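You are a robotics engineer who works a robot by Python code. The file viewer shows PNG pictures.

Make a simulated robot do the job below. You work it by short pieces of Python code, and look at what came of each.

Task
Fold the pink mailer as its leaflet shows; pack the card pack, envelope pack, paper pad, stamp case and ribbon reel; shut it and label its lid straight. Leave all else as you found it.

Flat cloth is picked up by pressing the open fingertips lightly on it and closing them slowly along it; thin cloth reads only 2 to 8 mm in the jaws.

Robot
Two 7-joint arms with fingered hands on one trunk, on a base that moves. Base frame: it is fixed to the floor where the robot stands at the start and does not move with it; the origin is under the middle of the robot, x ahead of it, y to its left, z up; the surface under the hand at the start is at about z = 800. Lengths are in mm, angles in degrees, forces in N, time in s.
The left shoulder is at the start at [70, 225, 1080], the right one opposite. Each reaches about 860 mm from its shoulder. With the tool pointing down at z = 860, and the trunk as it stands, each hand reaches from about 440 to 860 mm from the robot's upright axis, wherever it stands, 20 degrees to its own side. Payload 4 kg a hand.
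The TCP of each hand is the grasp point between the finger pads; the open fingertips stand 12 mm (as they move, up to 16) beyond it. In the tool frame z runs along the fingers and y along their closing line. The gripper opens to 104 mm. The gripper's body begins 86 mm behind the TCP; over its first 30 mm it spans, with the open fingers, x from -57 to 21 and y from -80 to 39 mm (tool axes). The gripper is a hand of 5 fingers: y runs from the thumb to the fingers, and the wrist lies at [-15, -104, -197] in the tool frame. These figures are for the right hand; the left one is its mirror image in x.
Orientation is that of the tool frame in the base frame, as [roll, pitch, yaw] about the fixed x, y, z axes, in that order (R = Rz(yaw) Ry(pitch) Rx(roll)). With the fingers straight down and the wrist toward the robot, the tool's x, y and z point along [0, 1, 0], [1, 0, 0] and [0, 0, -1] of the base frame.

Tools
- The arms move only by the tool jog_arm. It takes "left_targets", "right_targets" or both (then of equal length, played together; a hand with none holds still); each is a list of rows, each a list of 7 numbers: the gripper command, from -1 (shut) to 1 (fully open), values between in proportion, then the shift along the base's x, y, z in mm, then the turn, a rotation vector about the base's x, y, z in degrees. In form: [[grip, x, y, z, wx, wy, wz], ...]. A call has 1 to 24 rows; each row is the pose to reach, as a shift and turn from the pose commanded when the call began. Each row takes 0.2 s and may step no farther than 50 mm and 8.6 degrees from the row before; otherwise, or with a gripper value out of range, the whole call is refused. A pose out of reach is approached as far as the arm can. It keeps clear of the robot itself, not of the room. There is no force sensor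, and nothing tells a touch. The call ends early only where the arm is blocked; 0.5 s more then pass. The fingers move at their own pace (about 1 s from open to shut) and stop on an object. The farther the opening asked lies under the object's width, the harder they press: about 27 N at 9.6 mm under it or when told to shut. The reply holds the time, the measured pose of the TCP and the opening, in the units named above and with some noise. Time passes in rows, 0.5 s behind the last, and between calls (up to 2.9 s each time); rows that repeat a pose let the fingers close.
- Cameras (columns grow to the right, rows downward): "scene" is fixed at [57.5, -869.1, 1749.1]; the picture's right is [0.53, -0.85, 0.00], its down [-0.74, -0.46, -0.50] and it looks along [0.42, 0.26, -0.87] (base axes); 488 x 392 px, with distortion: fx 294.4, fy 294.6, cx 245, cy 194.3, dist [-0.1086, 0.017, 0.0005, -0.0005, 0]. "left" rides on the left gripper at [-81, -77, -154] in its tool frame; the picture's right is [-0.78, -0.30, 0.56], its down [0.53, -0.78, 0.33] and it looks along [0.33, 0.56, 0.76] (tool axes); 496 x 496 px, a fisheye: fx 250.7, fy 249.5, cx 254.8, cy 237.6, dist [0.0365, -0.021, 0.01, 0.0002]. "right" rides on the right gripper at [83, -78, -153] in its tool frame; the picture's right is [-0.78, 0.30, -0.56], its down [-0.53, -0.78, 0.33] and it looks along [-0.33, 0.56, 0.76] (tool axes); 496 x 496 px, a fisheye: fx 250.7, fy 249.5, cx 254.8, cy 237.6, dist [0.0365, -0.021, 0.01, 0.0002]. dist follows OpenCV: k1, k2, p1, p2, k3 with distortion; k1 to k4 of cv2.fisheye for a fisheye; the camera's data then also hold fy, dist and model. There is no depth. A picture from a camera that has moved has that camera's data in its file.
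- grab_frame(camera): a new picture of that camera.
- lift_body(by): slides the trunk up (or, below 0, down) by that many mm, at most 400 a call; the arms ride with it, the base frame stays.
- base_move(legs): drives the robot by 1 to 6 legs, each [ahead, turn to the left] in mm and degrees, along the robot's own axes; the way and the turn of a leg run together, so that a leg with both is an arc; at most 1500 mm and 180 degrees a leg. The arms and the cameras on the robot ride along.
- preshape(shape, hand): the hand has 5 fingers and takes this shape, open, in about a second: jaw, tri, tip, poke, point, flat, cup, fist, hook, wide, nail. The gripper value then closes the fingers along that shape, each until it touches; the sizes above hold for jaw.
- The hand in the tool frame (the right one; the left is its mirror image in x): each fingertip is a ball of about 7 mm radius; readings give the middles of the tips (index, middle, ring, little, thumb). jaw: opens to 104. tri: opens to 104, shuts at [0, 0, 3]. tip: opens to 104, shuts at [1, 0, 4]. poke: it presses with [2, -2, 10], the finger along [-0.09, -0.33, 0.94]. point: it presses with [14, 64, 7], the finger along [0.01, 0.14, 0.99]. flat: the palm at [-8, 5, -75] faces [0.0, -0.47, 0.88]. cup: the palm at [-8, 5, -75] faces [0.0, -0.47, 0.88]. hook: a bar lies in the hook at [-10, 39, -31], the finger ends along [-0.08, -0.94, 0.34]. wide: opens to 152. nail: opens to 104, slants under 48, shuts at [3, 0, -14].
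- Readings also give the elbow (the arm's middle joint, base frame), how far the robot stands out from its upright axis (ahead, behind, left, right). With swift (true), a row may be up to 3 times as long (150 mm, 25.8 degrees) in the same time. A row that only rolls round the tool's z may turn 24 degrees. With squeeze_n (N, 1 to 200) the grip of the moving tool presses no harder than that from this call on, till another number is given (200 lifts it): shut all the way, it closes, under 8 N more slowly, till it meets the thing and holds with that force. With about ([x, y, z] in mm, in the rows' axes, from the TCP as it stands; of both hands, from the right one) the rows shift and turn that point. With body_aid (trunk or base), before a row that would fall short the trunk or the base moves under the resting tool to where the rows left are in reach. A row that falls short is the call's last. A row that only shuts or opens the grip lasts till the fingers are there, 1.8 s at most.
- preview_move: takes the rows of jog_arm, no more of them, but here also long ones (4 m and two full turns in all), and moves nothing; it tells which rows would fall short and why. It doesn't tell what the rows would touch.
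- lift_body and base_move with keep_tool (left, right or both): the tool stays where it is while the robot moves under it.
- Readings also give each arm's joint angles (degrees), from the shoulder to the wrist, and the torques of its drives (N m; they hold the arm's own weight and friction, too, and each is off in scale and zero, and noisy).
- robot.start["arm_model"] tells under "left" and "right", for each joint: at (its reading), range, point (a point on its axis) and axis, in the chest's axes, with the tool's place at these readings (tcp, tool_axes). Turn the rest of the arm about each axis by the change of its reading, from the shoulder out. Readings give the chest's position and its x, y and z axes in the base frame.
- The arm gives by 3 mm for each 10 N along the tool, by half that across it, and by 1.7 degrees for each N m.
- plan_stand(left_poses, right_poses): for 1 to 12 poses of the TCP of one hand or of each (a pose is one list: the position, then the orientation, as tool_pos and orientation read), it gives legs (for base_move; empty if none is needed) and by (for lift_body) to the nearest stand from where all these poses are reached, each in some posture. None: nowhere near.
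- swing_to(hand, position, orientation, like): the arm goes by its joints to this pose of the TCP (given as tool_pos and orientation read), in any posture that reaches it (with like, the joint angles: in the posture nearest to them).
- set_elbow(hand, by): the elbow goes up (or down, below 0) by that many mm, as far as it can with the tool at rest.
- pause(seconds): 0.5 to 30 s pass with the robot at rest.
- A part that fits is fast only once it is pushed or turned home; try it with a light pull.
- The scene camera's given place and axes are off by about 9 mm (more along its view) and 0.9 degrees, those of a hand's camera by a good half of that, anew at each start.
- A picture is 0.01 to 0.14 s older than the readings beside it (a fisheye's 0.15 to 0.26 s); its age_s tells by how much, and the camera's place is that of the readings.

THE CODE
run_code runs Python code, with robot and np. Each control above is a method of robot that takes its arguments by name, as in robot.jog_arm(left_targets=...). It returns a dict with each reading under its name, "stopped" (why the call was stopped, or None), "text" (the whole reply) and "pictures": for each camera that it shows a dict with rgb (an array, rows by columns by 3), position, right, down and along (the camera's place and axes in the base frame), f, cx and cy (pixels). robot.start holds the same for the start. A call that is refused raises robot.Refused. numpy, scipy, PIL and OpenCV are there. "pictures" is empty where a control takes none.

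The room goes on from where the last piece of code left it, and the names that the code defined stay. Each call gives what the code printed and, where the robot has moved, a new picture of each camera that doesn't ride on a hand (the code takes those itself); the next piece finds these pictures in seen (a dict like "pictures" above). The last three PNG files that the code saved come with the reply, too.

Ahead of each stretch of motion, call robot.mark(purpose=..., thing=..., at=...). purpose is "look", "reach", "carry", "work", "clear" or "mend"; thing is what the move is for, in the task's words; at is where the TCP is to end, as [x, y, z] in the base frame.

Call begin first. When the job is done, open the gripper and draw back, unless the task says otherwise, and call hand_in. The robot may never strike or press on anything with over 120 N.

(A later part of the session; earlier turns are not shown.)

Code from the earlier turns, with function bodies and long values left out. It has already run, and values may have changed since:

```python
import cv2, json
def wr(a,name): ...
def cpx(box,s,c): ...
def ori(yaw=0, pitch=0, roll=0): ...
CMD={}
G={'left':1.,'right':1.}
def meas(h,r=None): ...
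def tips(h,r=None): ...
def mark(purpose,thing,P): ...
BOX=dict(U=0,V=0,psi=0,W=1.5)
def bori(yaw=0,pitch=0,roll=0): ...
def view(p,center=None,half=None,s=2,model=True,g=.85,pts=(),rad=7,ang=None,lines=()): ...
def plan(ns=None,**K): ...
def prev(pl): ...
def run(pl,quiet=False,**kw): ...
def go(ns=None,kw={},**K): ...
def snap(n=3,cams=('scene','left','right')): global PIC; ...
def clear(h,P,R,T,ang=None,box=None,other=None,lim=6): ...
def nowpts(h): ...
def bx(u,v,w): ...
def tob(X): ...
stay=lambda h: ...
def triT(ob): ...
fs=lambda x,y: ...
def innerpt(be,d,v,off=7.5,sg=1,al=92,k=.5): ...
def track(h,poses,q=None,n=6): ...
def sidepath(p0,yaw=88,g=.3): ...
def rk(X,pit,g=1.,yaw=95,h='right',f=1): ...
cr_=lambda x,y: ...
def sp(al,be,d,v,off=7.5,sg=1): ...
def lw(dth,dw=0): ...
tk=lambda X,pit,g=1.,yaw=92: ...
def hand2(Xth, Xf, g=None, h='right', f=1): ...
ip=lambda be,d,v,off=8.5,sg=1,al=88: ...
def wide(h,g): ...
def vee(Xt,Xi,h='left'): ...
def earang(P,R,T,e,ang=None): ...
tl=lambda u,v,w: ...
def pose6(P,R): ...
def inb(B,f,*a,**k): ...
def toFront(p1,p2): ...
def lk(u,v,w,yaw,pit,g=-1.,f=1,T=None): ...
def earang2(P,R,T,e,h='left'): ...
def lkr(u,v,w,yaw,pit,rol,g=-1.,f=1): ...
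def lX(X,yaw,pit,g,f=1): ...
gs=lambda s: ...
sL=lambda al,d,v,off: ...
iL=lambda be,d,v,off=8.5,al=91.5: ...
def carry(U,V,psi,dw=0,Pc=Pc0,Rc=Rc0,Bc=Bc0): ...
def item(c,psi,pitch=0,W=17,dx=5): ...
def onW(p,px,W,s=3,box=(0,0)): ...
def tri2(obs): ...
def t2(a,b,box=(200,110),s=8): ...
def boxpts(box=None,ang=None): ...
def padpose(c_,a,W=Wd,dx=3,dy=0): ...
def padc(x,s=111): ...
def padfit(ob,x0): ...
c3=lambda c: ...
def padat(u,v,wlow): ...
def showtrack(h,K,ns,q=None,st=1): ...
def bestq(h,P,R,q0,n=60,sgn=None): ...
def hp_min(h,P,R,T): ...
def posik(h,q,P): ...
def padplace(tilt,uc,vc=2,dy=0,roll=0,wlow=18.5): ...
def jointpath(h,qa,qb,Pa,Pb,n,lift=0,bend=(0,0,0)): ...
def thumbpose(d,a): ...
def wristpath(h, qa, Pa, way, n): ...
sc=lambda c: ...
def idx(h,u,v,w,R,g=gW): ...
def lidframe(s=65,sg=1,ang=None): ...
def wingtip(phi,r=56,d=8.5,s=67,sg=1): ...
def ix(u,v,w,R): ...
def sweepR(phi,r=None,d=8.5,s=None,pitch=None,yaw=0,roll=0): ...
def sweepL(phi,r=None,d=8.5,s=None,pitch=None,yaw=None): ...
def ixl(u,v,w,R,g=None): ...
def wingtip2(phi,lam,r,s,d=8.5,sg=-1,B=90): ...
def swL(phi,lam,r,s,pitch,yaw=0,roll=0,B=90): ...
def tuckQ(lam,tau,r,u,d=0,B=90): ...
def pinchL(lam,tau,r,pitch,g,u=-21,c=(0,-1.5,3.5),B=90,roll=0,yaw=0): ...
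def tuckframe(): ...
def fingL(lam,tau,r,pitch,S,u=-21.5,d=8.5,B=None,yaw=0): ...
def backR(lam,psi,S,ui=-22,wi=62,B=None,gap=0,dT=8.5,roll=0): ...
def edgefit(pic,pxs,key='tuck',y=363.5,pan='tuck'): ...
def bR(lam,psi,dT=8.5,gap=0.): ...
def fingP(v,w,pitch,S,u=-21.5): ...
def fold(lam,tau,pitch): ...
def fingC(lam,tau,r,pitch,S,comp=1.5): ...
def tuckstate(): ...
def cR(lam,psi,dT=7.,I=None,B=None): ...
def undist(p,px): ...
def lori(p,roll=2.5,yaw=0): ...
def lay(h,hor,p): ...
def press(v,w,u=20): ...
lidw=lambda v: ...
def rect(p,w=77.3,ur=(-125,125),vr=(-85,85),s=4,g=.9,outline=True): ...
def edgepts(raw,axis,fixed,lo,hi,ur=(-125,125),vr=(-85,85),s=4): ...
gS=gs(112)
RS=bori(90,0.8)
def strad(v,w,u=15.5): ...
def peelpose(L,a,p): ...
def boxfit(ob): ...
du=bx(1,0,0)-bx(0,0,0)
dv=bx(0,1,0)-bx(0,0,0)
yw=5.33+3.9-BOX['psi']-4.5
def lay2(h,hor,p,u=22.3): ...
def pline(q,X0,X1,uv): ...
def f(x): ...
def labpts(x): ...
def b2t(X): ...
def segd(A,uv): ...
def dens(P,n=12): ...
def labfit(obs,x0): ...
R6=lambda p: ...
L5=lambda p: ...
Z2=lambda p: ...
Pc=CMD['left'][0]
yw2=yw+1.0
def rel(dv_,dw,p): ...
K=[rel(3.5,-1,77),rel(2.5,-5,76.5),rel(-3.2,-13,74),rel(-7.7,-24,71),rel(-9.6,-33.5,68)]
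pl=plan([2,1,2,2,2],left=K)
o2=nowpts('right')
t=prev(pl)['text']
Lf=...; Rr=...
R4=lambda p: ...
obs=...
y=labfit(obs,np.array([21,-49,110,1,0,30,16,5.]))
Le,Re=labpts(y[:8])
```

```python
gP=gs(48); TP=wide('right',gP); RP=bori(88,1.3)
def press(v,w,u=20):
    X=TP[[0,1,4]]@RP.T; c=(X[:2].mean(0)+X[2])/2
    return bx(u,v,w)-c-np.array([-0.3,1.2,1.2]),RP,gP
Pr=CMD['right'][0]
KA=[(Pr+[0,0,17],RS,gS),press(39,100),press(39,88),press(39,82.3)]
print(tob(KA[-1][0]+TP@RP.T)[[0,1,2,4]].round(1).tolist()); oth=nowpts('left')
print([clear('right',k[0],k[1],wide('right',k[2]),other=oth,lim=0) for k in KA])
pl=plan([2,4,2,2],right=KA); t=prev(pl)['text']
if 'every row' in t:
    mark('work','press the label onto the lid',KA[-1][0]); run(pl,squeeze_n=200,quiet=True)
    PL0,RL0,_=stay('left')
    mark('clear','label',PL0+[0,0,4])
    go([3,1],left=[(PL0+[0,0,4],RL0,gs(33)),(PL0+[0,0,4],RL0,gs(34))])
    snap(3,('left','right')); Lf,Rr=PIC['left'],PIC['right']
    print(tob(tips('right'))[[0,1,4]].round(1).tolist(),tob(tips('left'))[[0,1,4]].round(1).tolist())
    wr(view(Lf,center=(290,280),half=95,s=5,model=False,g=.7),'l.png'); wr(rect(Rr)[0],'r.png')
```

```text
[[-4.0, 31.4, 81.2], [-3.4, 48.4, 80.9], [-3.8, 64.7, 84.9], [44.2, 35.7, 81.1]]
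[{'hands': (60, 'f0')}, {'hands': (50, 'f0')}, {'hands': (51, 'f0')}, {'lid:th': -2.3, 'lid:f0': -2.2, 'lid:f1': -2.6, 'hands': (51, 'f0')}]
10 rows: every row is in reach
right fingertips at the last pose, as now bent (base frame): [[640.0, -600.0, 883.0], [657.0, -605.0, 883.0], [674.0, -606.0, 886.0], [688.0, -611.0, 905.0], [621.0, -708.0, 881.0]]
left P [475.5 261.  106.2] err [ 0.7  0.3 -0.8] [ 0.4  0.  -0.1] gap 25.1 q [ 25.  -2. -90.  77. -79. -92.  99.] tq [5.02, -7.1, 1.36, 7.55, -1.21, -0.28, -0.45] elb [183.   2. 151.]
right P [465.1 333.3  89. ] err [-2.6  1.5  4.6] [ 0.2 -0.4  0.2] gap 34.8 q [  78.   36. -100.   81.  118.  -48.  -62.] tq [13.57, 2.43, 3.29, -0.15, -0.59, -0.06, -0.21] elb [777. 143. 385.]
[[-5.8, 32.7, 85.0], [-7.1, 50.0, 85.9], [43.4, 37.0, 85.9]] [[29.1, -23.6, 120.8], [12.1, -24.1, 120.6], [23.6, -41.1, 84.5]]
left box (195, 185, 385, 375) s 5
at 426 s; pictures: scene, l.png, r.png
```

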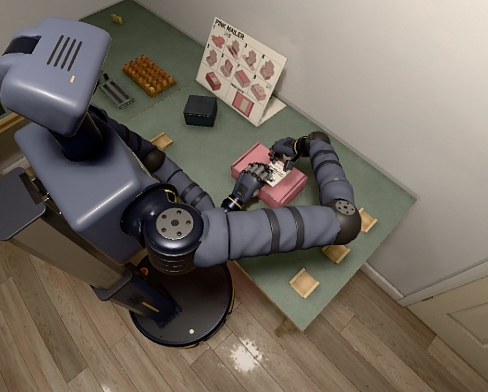

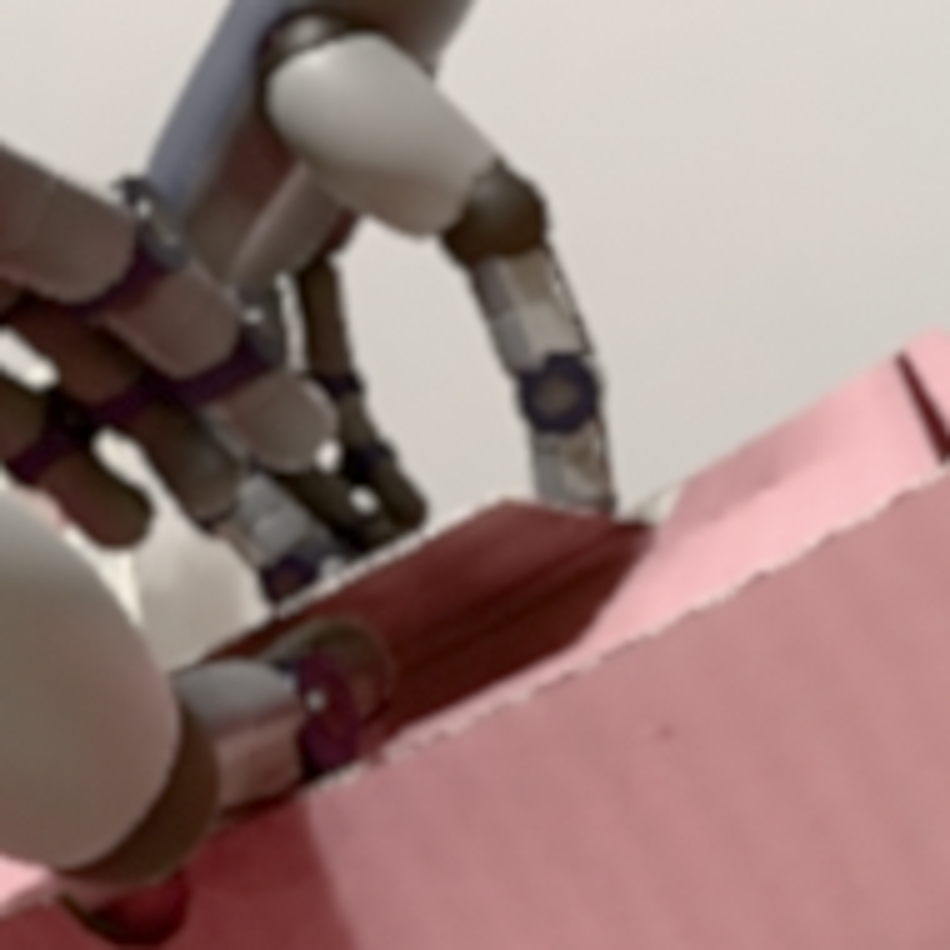

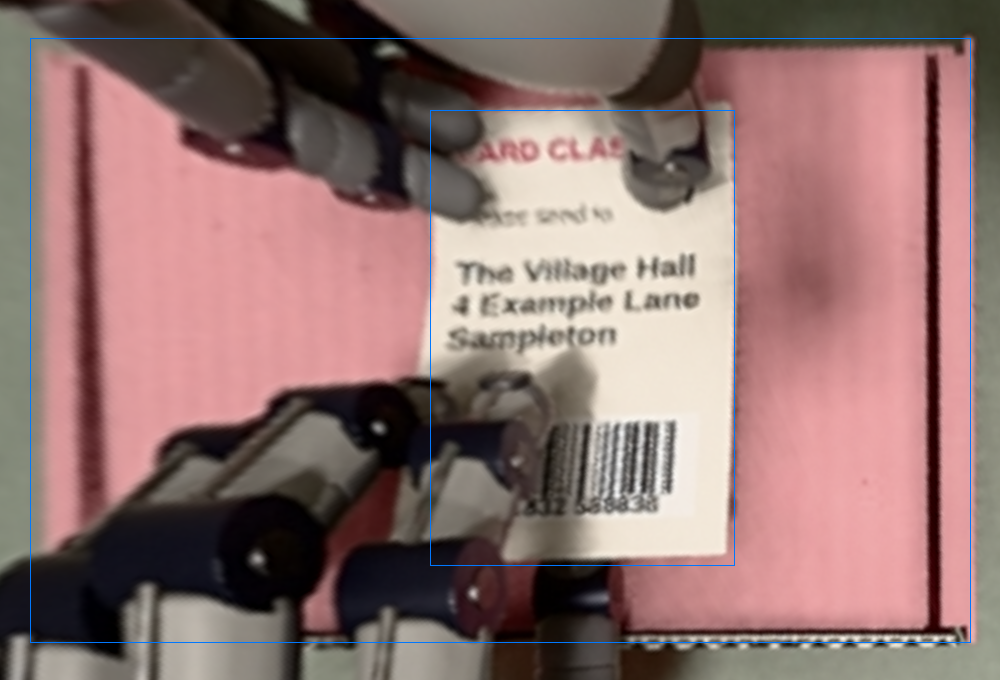

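```python
P1=CMD['left'][0]-9*dv+[0,0,3]
mark('clear','label',P1); go([3],left=[(P1,RL0,G['left'])])
snap(3,('left','right')); Lf,Rr=PIC['left'],PIC['right']
print(tob(tips('left'))[[0,1,4]].round(1).tolist())
wr(view(Lf,center=(290,280),half=95,s=5,model=False,g=.7),'l.png'); wr(rect(Rr)[0],'r.png')
```

```text
left P [475.1 251.9 109.4] err [-0.3  0.1 -0.6] [ 0.3  0.1 -0. ] gap 18.9 q [ 25.  -2. -91.  79. -80. -93.  98.] tq [6.47, -8.33, 2.0, 6.99, -1.36, 0.08, -0.35] elb [178.  -3. 152.]
right P [465.4 332.8  89.4] err [-2.4  1.1  5. ] [ 0.2  0.2 -0.1] gap 34.6 q [  77.   36. -100.   81.  118.  -48.  -63.] tq [13.1, 2.6, 3.45, -0.13, -0.43, 0.12, -0.23] elb [778. 141. 385.]
[[28.0, -32.6, 124.0], [11.0, -33.2, 123.8], [21.6, -47.7, 92.0]]
left box (195, 185, 385, 375) s 5
at 427 s; pictures: scene, l.png, r.png
```

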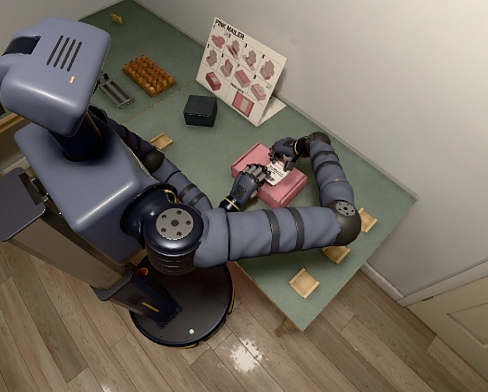

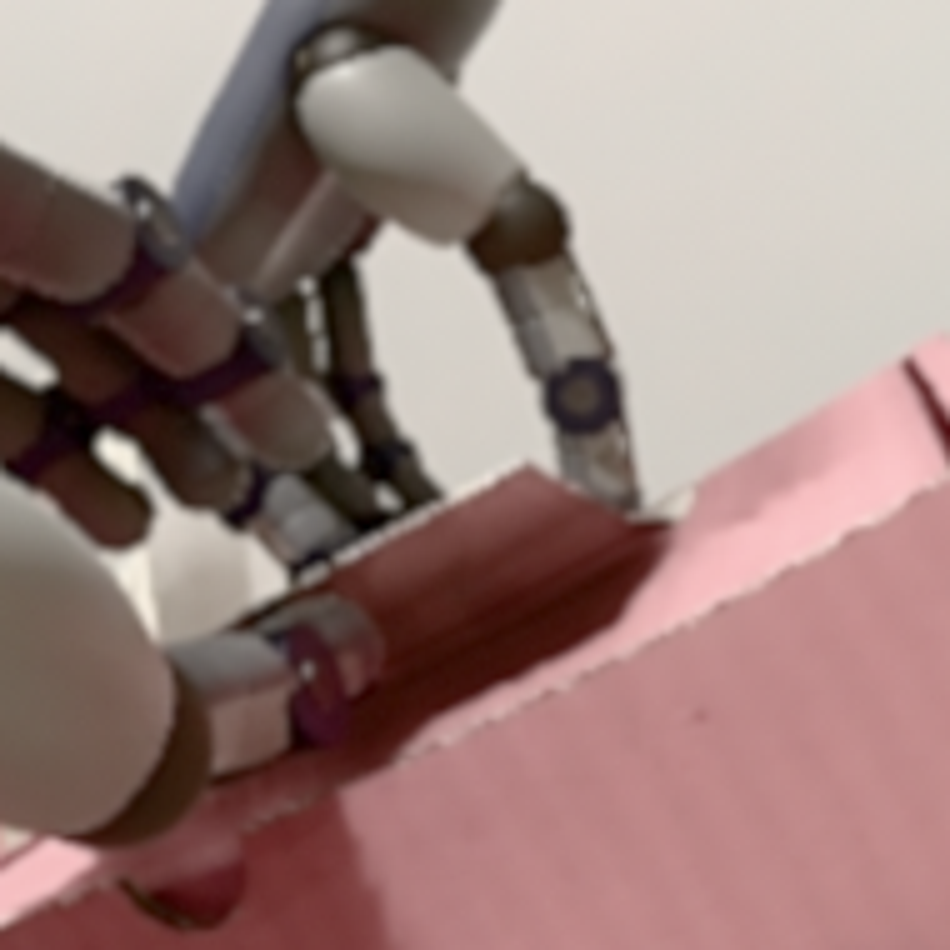

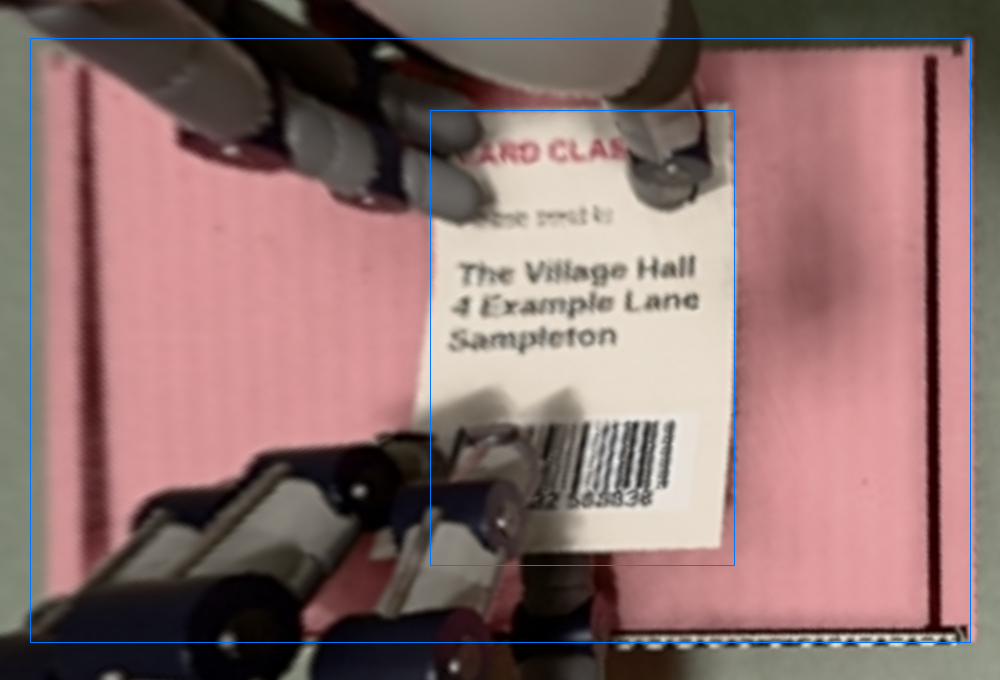

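```python
gL=G['left']
KL=[(P1-26*dv+[0,0,-1],lori(66,0,yw2),gL),fingP(-95,96,60,34,u=18),fingP(-93,62,56,34,u=18),fingP(-84.3,52,55,34,u=18)]
pl=plan([3,2,2,2],left=KL); ok=True
for i,k in enumerate(pl['left']):
    c=clear('left',k[0],k[1],wide('left',k[2]),lim=7); print(i,tob(k[0]).round(0),c); ok&=all(v>1 for v in c.values())
t=prev(pl)['text']
if ok and 'every row' in t:
    mark('clear','label',KL[-1][0]); run(pl)
    snap(3,('left','right')); Lf,Rr=PIC['left'],PIC['right']
    print(tob(tips('left'))[[0,1,4]].round(1).tolist())
    wr(view(Lf,s=2,model=False,g=.7),'l.png'); wr(rect(Rr)[0],'r.png')
```

```text
0 [ 22. -50. 110.] {}
1 [ 22. -59. 110.] {}
2 [ 22. -70. 109.] {}
3 [ 21. -91. 100.] {}
4 [  21. -107.   84.] {}
5 [  21. -106.   65.] {}
6 [  21. -106.   50.] {}
7 [  21. -101.   44.] {'F:f0': 6.4, 'F:f1': 6.3}
8 [ 20. -97.  41.] {'F:f2': 4.6, 'F:f0': 2.0, 'F:f1': 1.9, 'tuck:f0': 6.3, 'tuck:f1': 6.2}
9 rows: every row is in reach
left fingertips at the last pose, as now bent (base frame): [[512.0, -639.0, 852.0], [515.0, -622.0, 852.0], [515.0, -605.0, 854.0], [510.0, -588.0, 862.0], [493.0, -629.0, 823.0]]
left P [478.1 197.3  40.8] err [ 0.6 -1.3  0.2] [ 0.4 -0.1  0.2] gap 18.9 q [ 17.  -1. -91.  80. -74. -92.  99.] tq [4.51, -7.97, 1.62, 7.11, -1.19, 0.17, -0.31] elb [175. -43. 135.]
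right P [466.8 333.5  89.3] err [-0.9  1.8  4.9] [0.3 0.1 0.1] gap 34.2 q [  77.   36. -100.   81.  118.  -48.  -63.] tq [12.44, 1.27, 3.86, 0.14, 0.04, 0.22, -0.18] elb [779. 139. 386.]
[[27.6, -84.5, 52.6], [10.1, -87.1, 53.1], [20.3, -105.4, 25.6]]
left box (0, 0, 496, 496) s 2
at 429 s; pictures: scene, l.png, r.png
```

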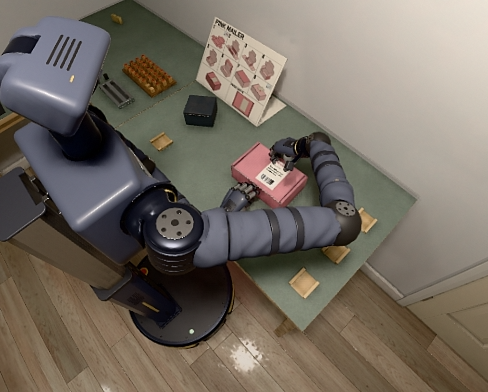

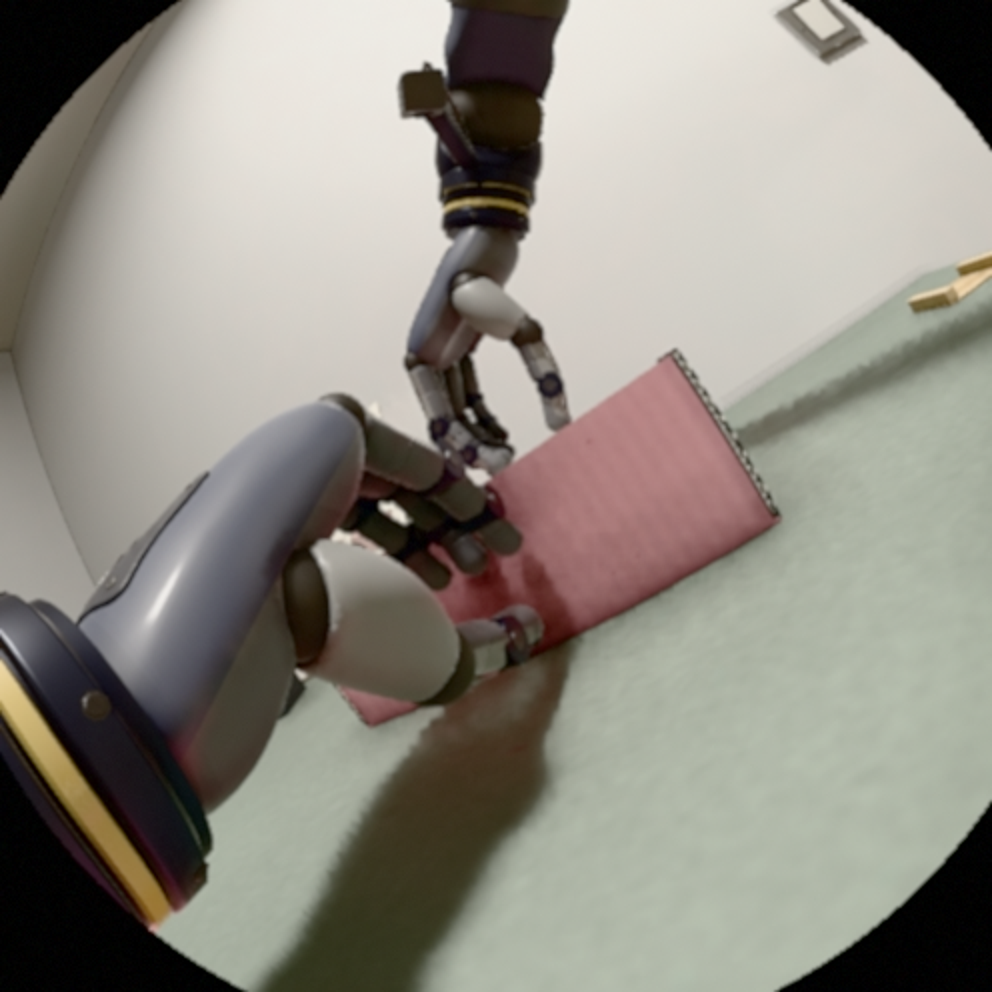

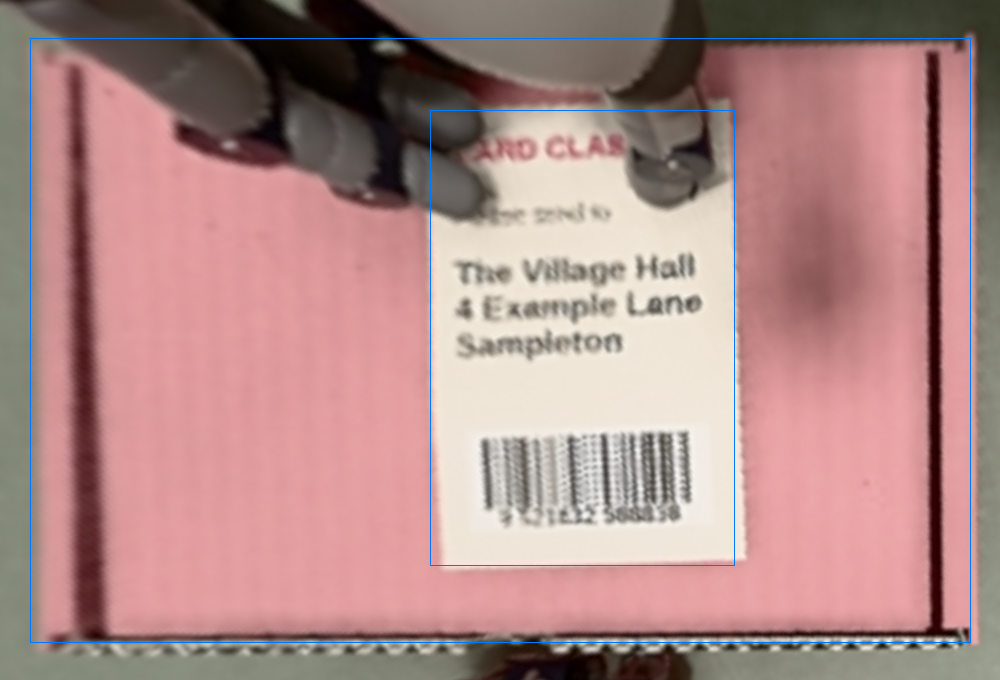

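```python
KA=[press(37,93),press(4,92),press(1,85),press(1,80.7),press(1,80.7),press(-1,91),press(-35,90),press(-38,84),press(-38,79.3),press(-38,79.3)]
ns=[2,2,1,2,1,2,2,1,2,1]; oth=nowpts('left')
print([clear('right',k[0],k[1],TP,other=oth,lim=-3) for k in KA])
pl=plan(ns,right=KA); t=prev(pl)['text']
if 'every row' in t:
    mark('work','press the label onto the lid',KA[4][0]); go(ns[:5],right=KA[:5]); print(tob(tips('right'))[[0,1,4]].round(1).tolist())
    mark('work','press the label onto the lid',KA[-1][0]); go(ns[5:],right=KA[5:]); print(tob(tips('right'))[[0,1,4]].round(1).tolist())
    snap(3,('left','right')); Lf,Rr=PIC['left'],PIC['right']
    wr(view(Rr,s=2,model=False,g=.8),'r2.png'); wr(rect(Rr)[0],'r.png')
```

```text
[{'hands': (109, 'f0')}, {'hands': (77, 'f0')}, {'hands': (72, 'f0')}, {'lid:th': -3.5, 'lid:f0': -3.4, 'lid:f1': -3.9, 'hands': (71, 'f0')}, {'lid:th': -3.5, 'lid:f0': -3.4, 'lid:f1': -3.9, 'hands': (71, 'f0')}, {'hands': (72, 'f0')}, {'hands': (39, 'f0')}, {'hands': (34, 'f0')}, {'lid:th': -4.6, 'lid:f0': -4.5, 'lid:f1': -5.0, 'hands': (33, 'f0')}, {'lid:th': -4.6, 'lid:f0': -4.5, 'lid:f1': -5.0, 'hands': (33, 'f0')}]
16 rows: every row is in reach
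right fingertips at the last pose, as now bent (base frame): [[557.0, -616.0, 879.0], [574.0, -619.0, 879.0], [590.0, -622.0, 882.0], [605.0, -623.0, 895.0], [552.0, -664.0, 879.0]]
left P [478.2 197.6  40.6] err [ 0.7 -1.  -0. ] [0.4 0.  0.2] gap 18.2 q [ 18.  -1. -92.  80. -74. -92.  99.] tq [4.52, -8.19, 1.45, 7.64, -1.37, -0.01, -0.35] elb [178. -38. 136.]
right P [470.9 295.6  89.2] err [0.5 1.7 6.4] [ 0.2 -0.2 -0. ] gap 35.1 q [  79.   41. -103.   91.  114.  -43.  -58.] tq [11.72, 0.1, 3.3, 0.54, -0.08, 0.1, -0.07] elb [801. 126. 394.]
[[-2.7, -5.3, 85.3], [-3.9, 12.1, 86.2], [46.1, -0.4, 85.2]]
left P [478.1 197.8  40.4] err [ 0.6 -0.8 -0.2] [0.4 0.  0.2] gap 18.4 q [ 18.  -1. -92.  80. -74. -92. 100.] tq [4.21, -8.33, 1.37, 8.14, -1.3, 0.04, -0.42] elb [178. -41. 137.]
right P [472.2 255.9  87.1] err [-0.9  0.9  5.7] [ 0.2 -0.2 -0. ] gap 34.9 q [  80.   45. -107.  100.  109.  -39.  -52.] tq [10.67, 0.26, 3.27, 0.69, -0.18, 0.15, -0.12] elb [819. 113. 401.]
[[-4.1, -45.0, 83.2], [-5.4, -27.6, 84.1], [43.5, -41.2, 83.3]]
right box (0, 0, 496, 496) s 2
at 433 s; pictures: scene, r2.png, r.png
```

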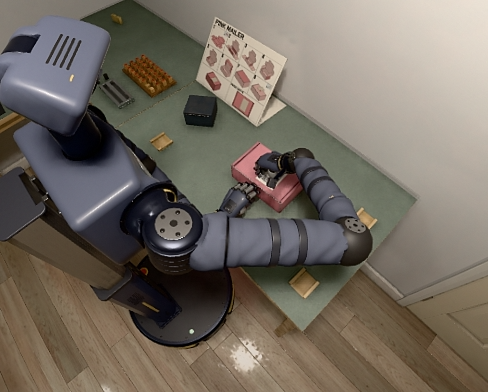

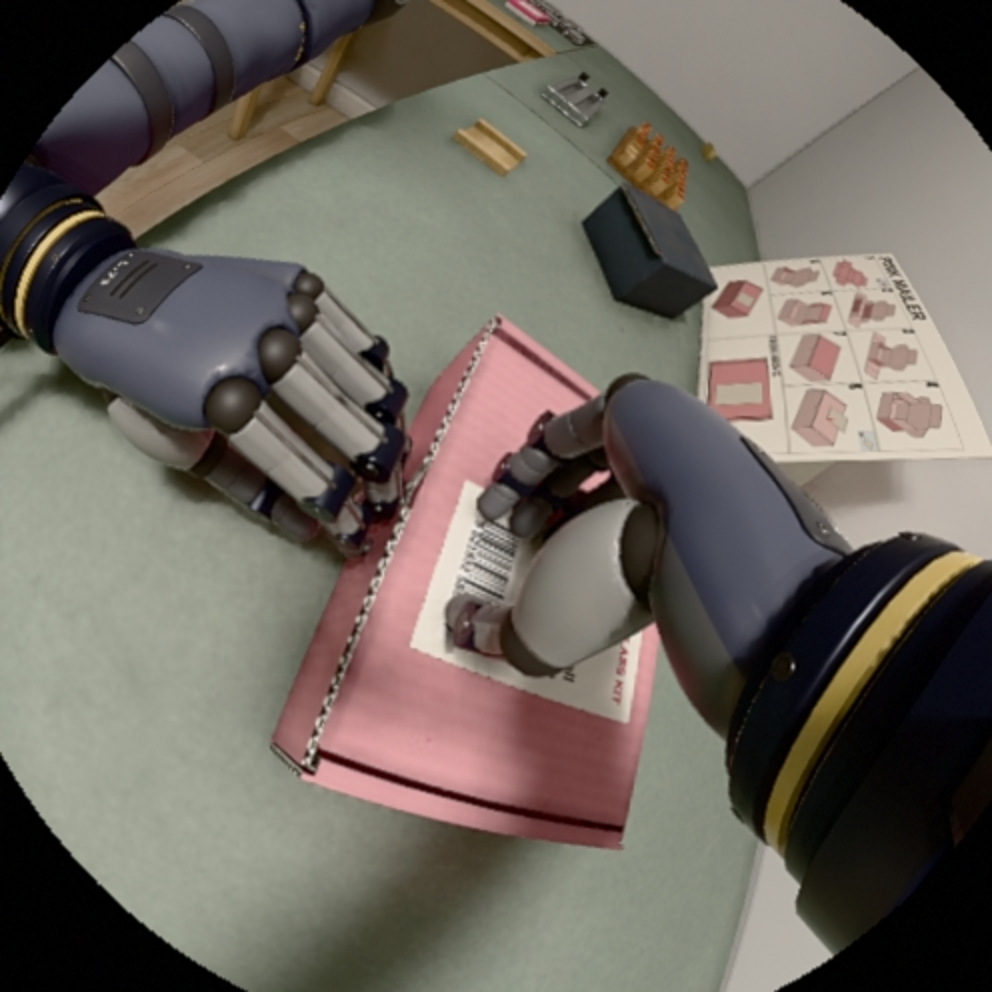

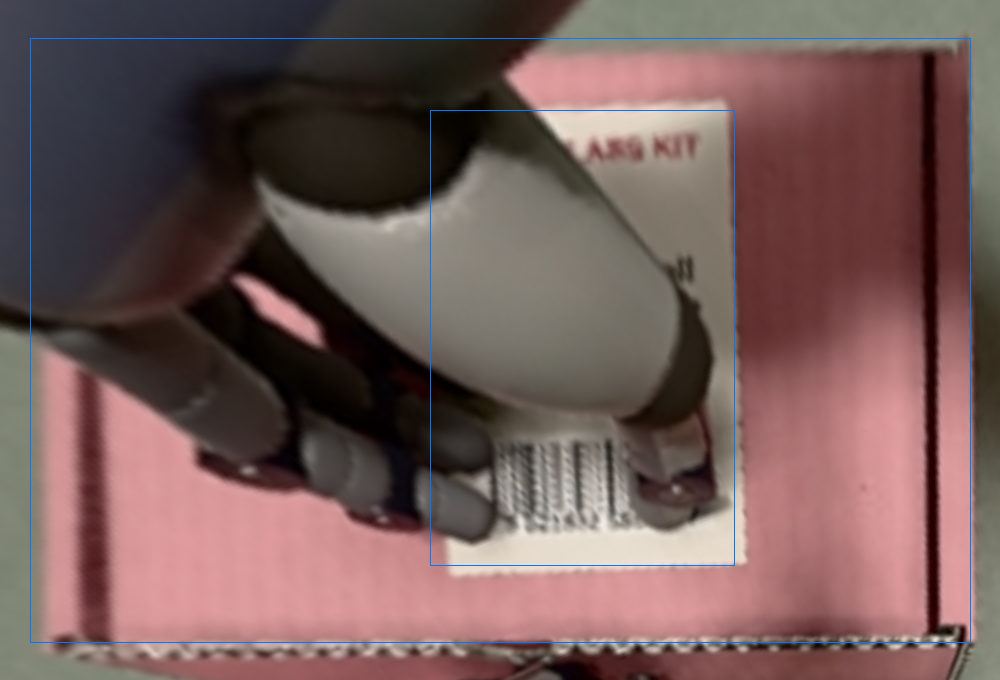

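```python
PR0,RR0,_=stay('right'); PL0,RL0,_=stay('left')
KR=[(PR0+[0,0,30],RR0,gP),(np.array([610,320,225.]),ori(75,0),gs(115))]
KL=[(PL0-18*dv+[-4,0,8],RL0,gs(36)),(np.array([350,140,150.]),ori(-5,56),gs(115))]
pl=plan([2,6],left=KL,right=KR); ok=True
for i,(kl,kr) in enumerate(zip(pl['left'],pl['right'])):
    c=clear('left',kl[0],kl[1],wide('left',kl[2]),lim=8); c2=clear('right',kr[0],kr[1],wide('right',kr[2]),lim=6)
    if c or c2: print(i,c,c2)
    ok&=all(v>2 for v in list(c.values())+list(c2.values()))
t=prev(pl)['text']
if ok and 'every row' in t:
    mark('clear','pink mailer',KR[-1][0]); run(pl)
    snap(5); Lf,Rr,Sc=PIC['left'],PIC['right'],PIC['scene']
    wr(view(Rr,s=2,model=False,g=.85),'r2.png'); wr(view(Lf,s=2,model=False,g=.8),'l.png'); wr(view(Sc,s=2,model=False),'s.png')
```

```text
8 rows: every row is in reach
left fingertips at the last pose, as now bent (base frame): [[487.0, -502.0, 961.0], [492.0, -486.0, 962.0], [496.0, -469.0, 963.0], [493.0, -452.0, 972.0], [470.0, -489.0, 933.0]]
right fingertips at the last pose, as now bent (base frame): [[591.0, -766.0, 1022.0], [607.0, -774.0, 1022.0], [621.0, -781.0, 1025.0], [635.0, -787.0, 1038.0], [573.0, -810.0, 1023.0]]
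left P [350.8 138.9 151.3] err [ 0.8 -1.1  1.3] [ 0.   0.  -0.1] gap 101.3 q [ 19.  30. -98. 126. -78. -92.  86.] tq [2.78, -0.94, 1.41, 7.62, -1.44, 0.17, -0.32] elb [  7. -47. 166.]
right P [611.5 320.3 226.6] err [1.5 0.3 1.6] [-0.1  0.3  0.1] gap 97.0 q [ 93.  62. -99.  97. 118. -56. -49.] tq [13.57, -0.7, 7.37, -0.34, 0.42, 0.44, 0.0] elb [879.  50. 456.]
right box (0, 0, 496, 496) s 2
left box (0, 0, 496, 496) s 2
scene box (0, 0, 488, 392) s 2
at 435 s; pictures: scene, r2.png, l.png, s.png
```

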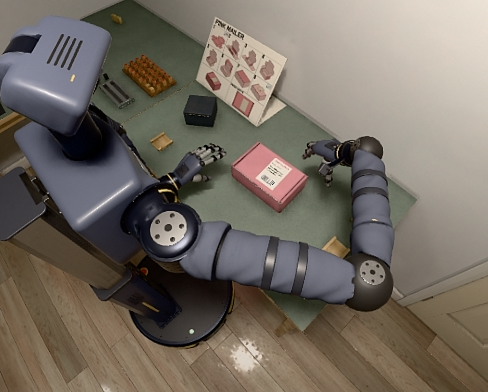

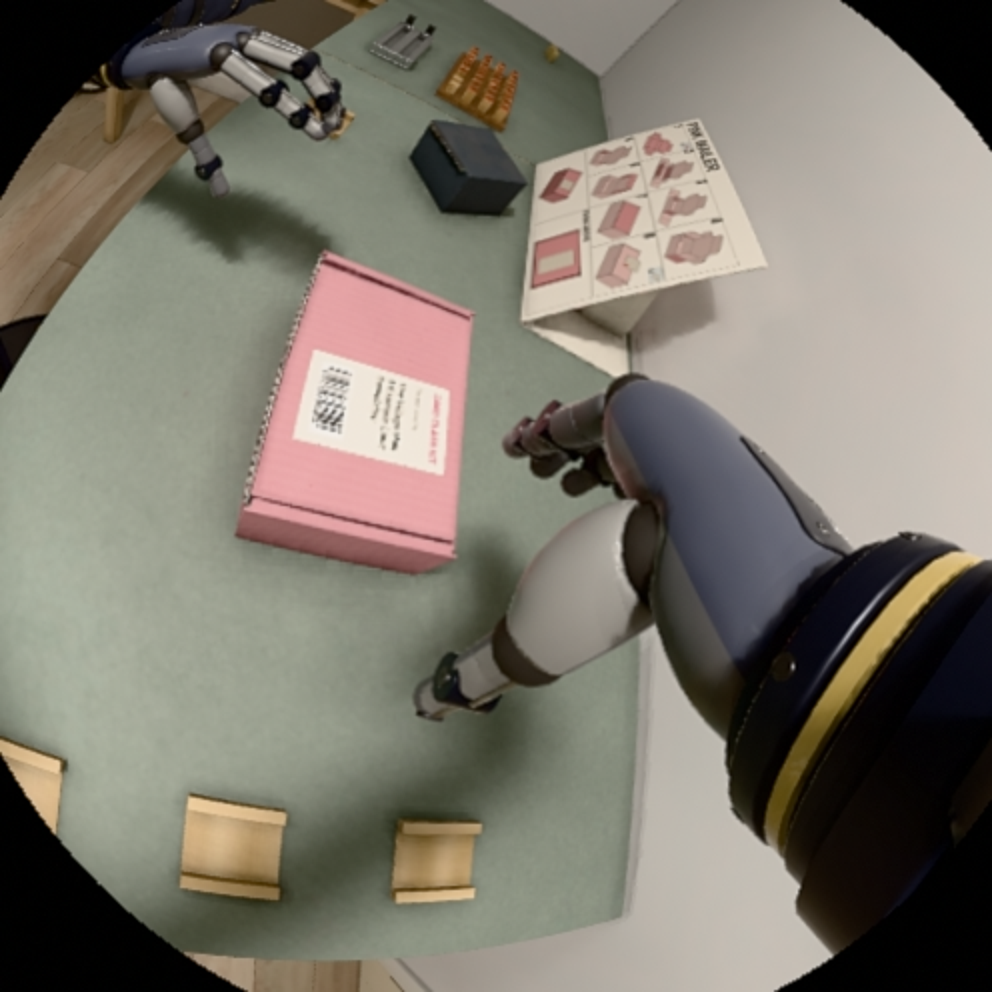

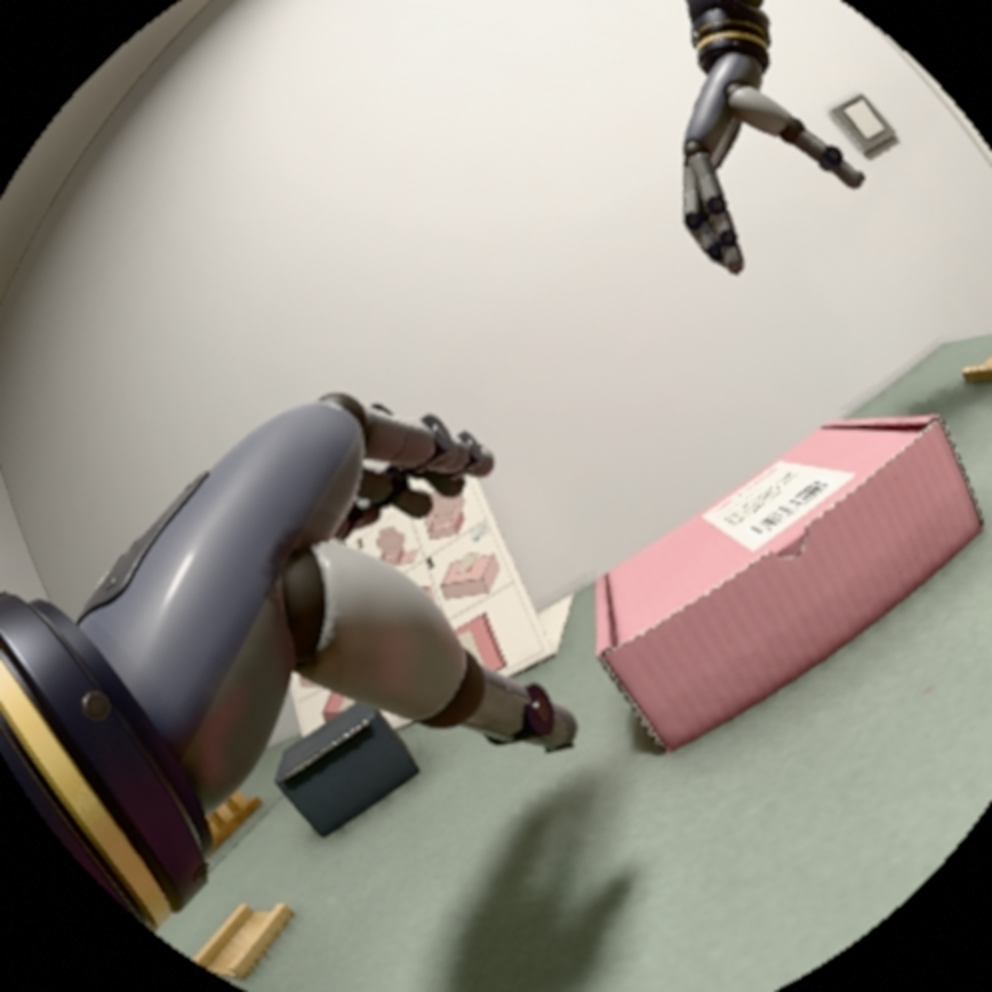

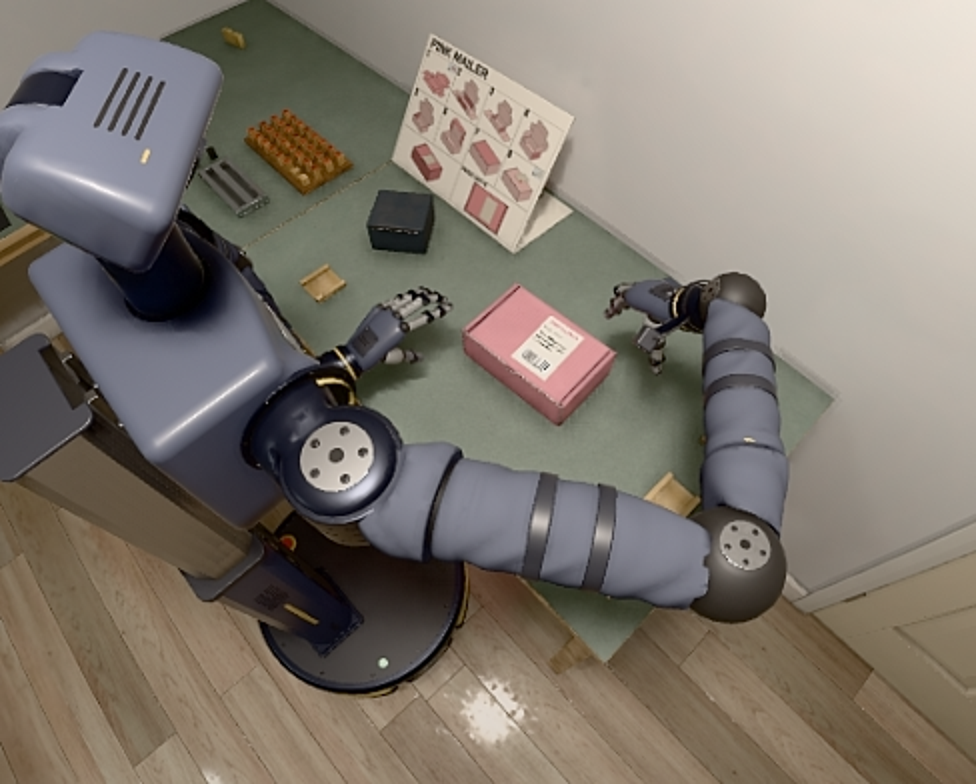

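```python
wr(view(Rr,center=(180,205),half=95,s=5,model=False,g=.9),'r.png')
wr(view(Lf,center=(396,285),half=100,s=5,model=False,g=.8),'l.png')
s0=robot.start['pictures']['scene']['rgb']; s1=np.clip(Sc['rgb'],0,255).astype(np.uint8)
wr(cv2.resize(np.hstack([s0[0:340,80:430],s1[0:340,80:430]]),None,fx=2,fy=2,interpolation=cv2.INTER_CUBIC),'s.png')
```

```text
right box (85, 110, 275, 300) s 5
left box (296, 185, 496, 385) s 5
at 435 s; pictures: r.png, l.png, s.png
```

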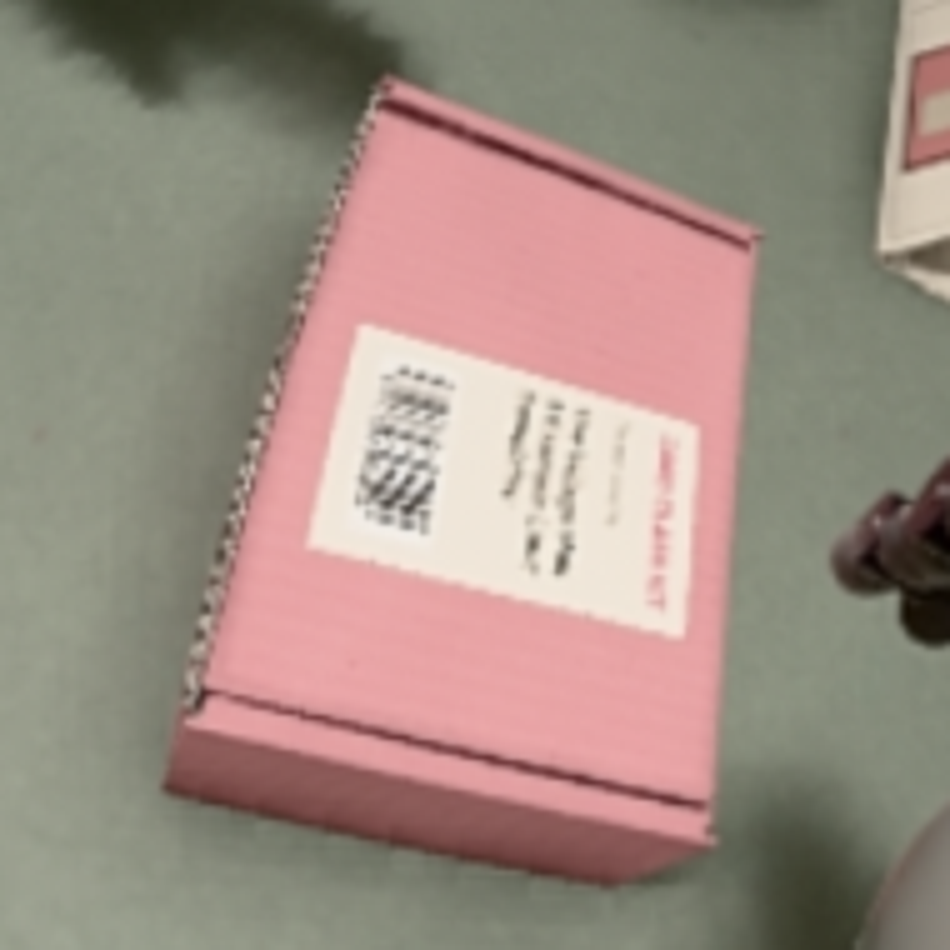

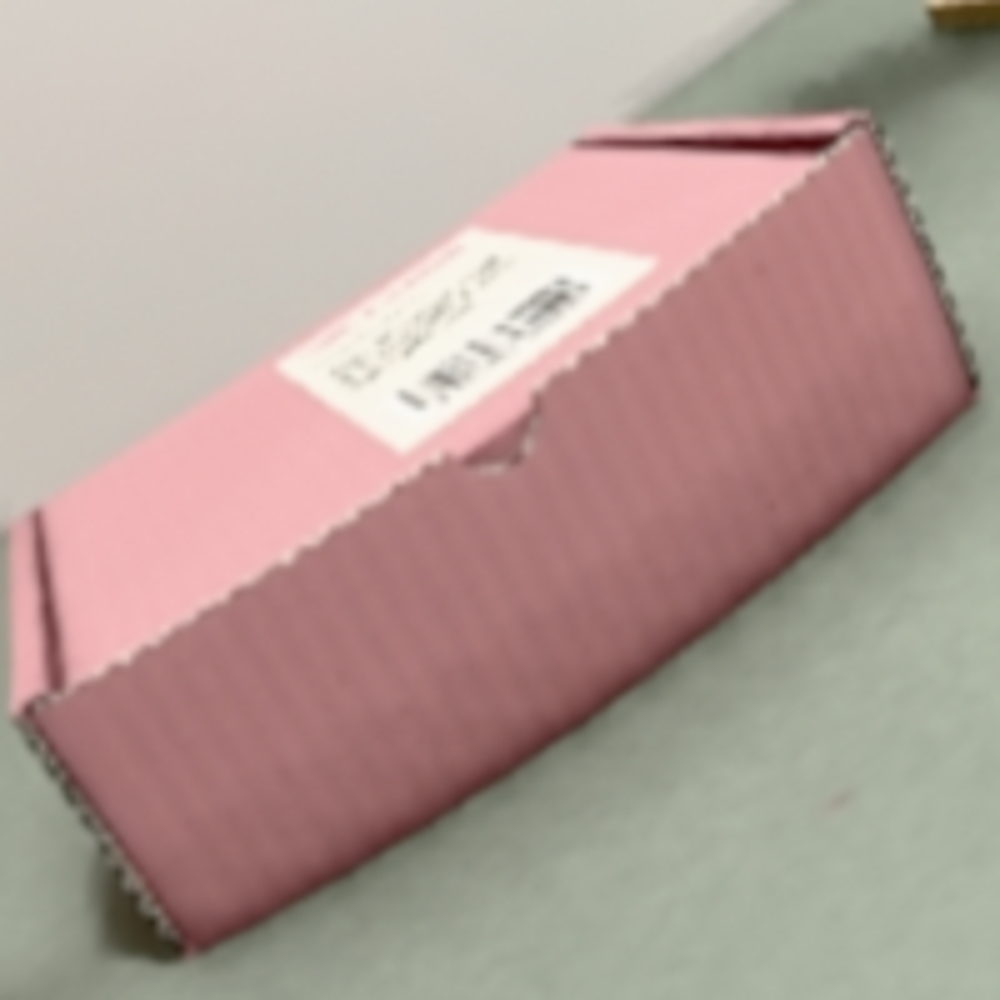

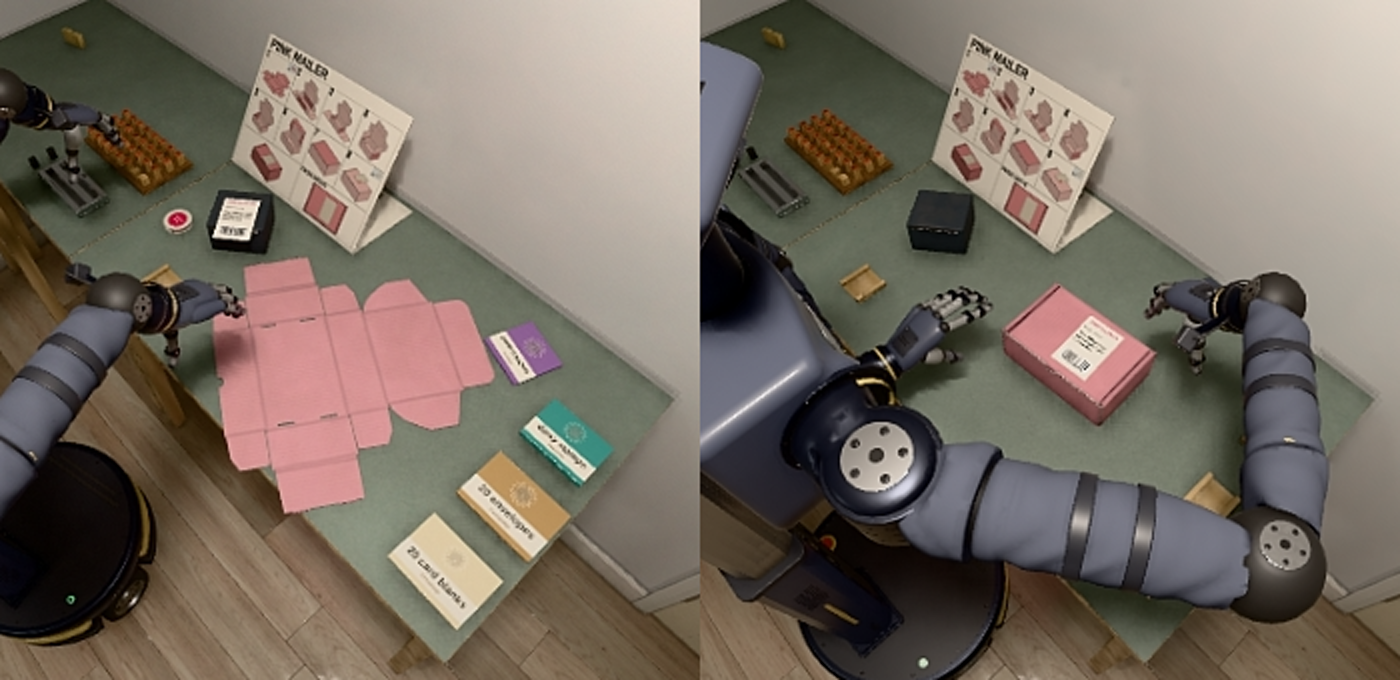

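```python
br=(85,110); bl=(296,185)
ob=[(Rr,(-117.3,-75.5,77.3),cpx(br,5,(384,72))),(Rr,(-117.3,75.5,77.3),cpx(br,5,(765,232))),(Rr,(117.3,75.5,77.3),cpx(br,5,(718,842))),(Rr,(117.3,-75.5,77.3),cpx(br,5,(181,722)))]
x,res=boxfit(ob); print(x.round(1),res); BOX.update(U=x[0],V=x[1],psi=x[2])
px=[(358,323),(308,546),(684,639),(701,426)]; pl_=[(403,454),(659,261),(470,227),(272,361)]
Lc=np.array([tob(onW(Rr,[p],w_,5,br))[0] for p,w_ in zip(px,(73,73,76.8,76.8))])
print(Lc.round(1).tolist(),'centre',Lc.mean(0).round(1))
ev=Lc[2]+Lc[3]-Lc[0]-Lc[1]; eu=Lc[1]+Lc[2]-Lc[0]-Lc[3]
print('angle',np.degrees(np.arctan2(-ev[0],ev[1])).round(1),np.degrees(np.arctan2(eu[1],eu[0])).round(1))
print([tob(triT([(Rr,cpx(br,5,a_)),(Lf,cpx(bl,5,b_))])[0]).round(1).tolist() for a_,b_ in zip(px,pl_)])
```

```text
[451.8 293.7   4.5] [ 0.1 -0.   0.  -0.5 -0.3  0.3  0.2  0. ]
[[-16.4, -56.6, 73.0], [59.2, -53.6, 73.0], [56.5, 60.1, 76.8], [-20.2, 58.7, 76.8]] centre [19.8  2.1 74.9]
angle 1.6 1.6
[[-16.8, -56.4, 73.2], [58.8, -53.4, 73.2], [56.9, 59.7, 77.9], [-18.9, 57.8, 79.1]]
at 435 s; pictures: none, as the robot has not moved
```

Request:
hand_in()

```text
Handed in.
```

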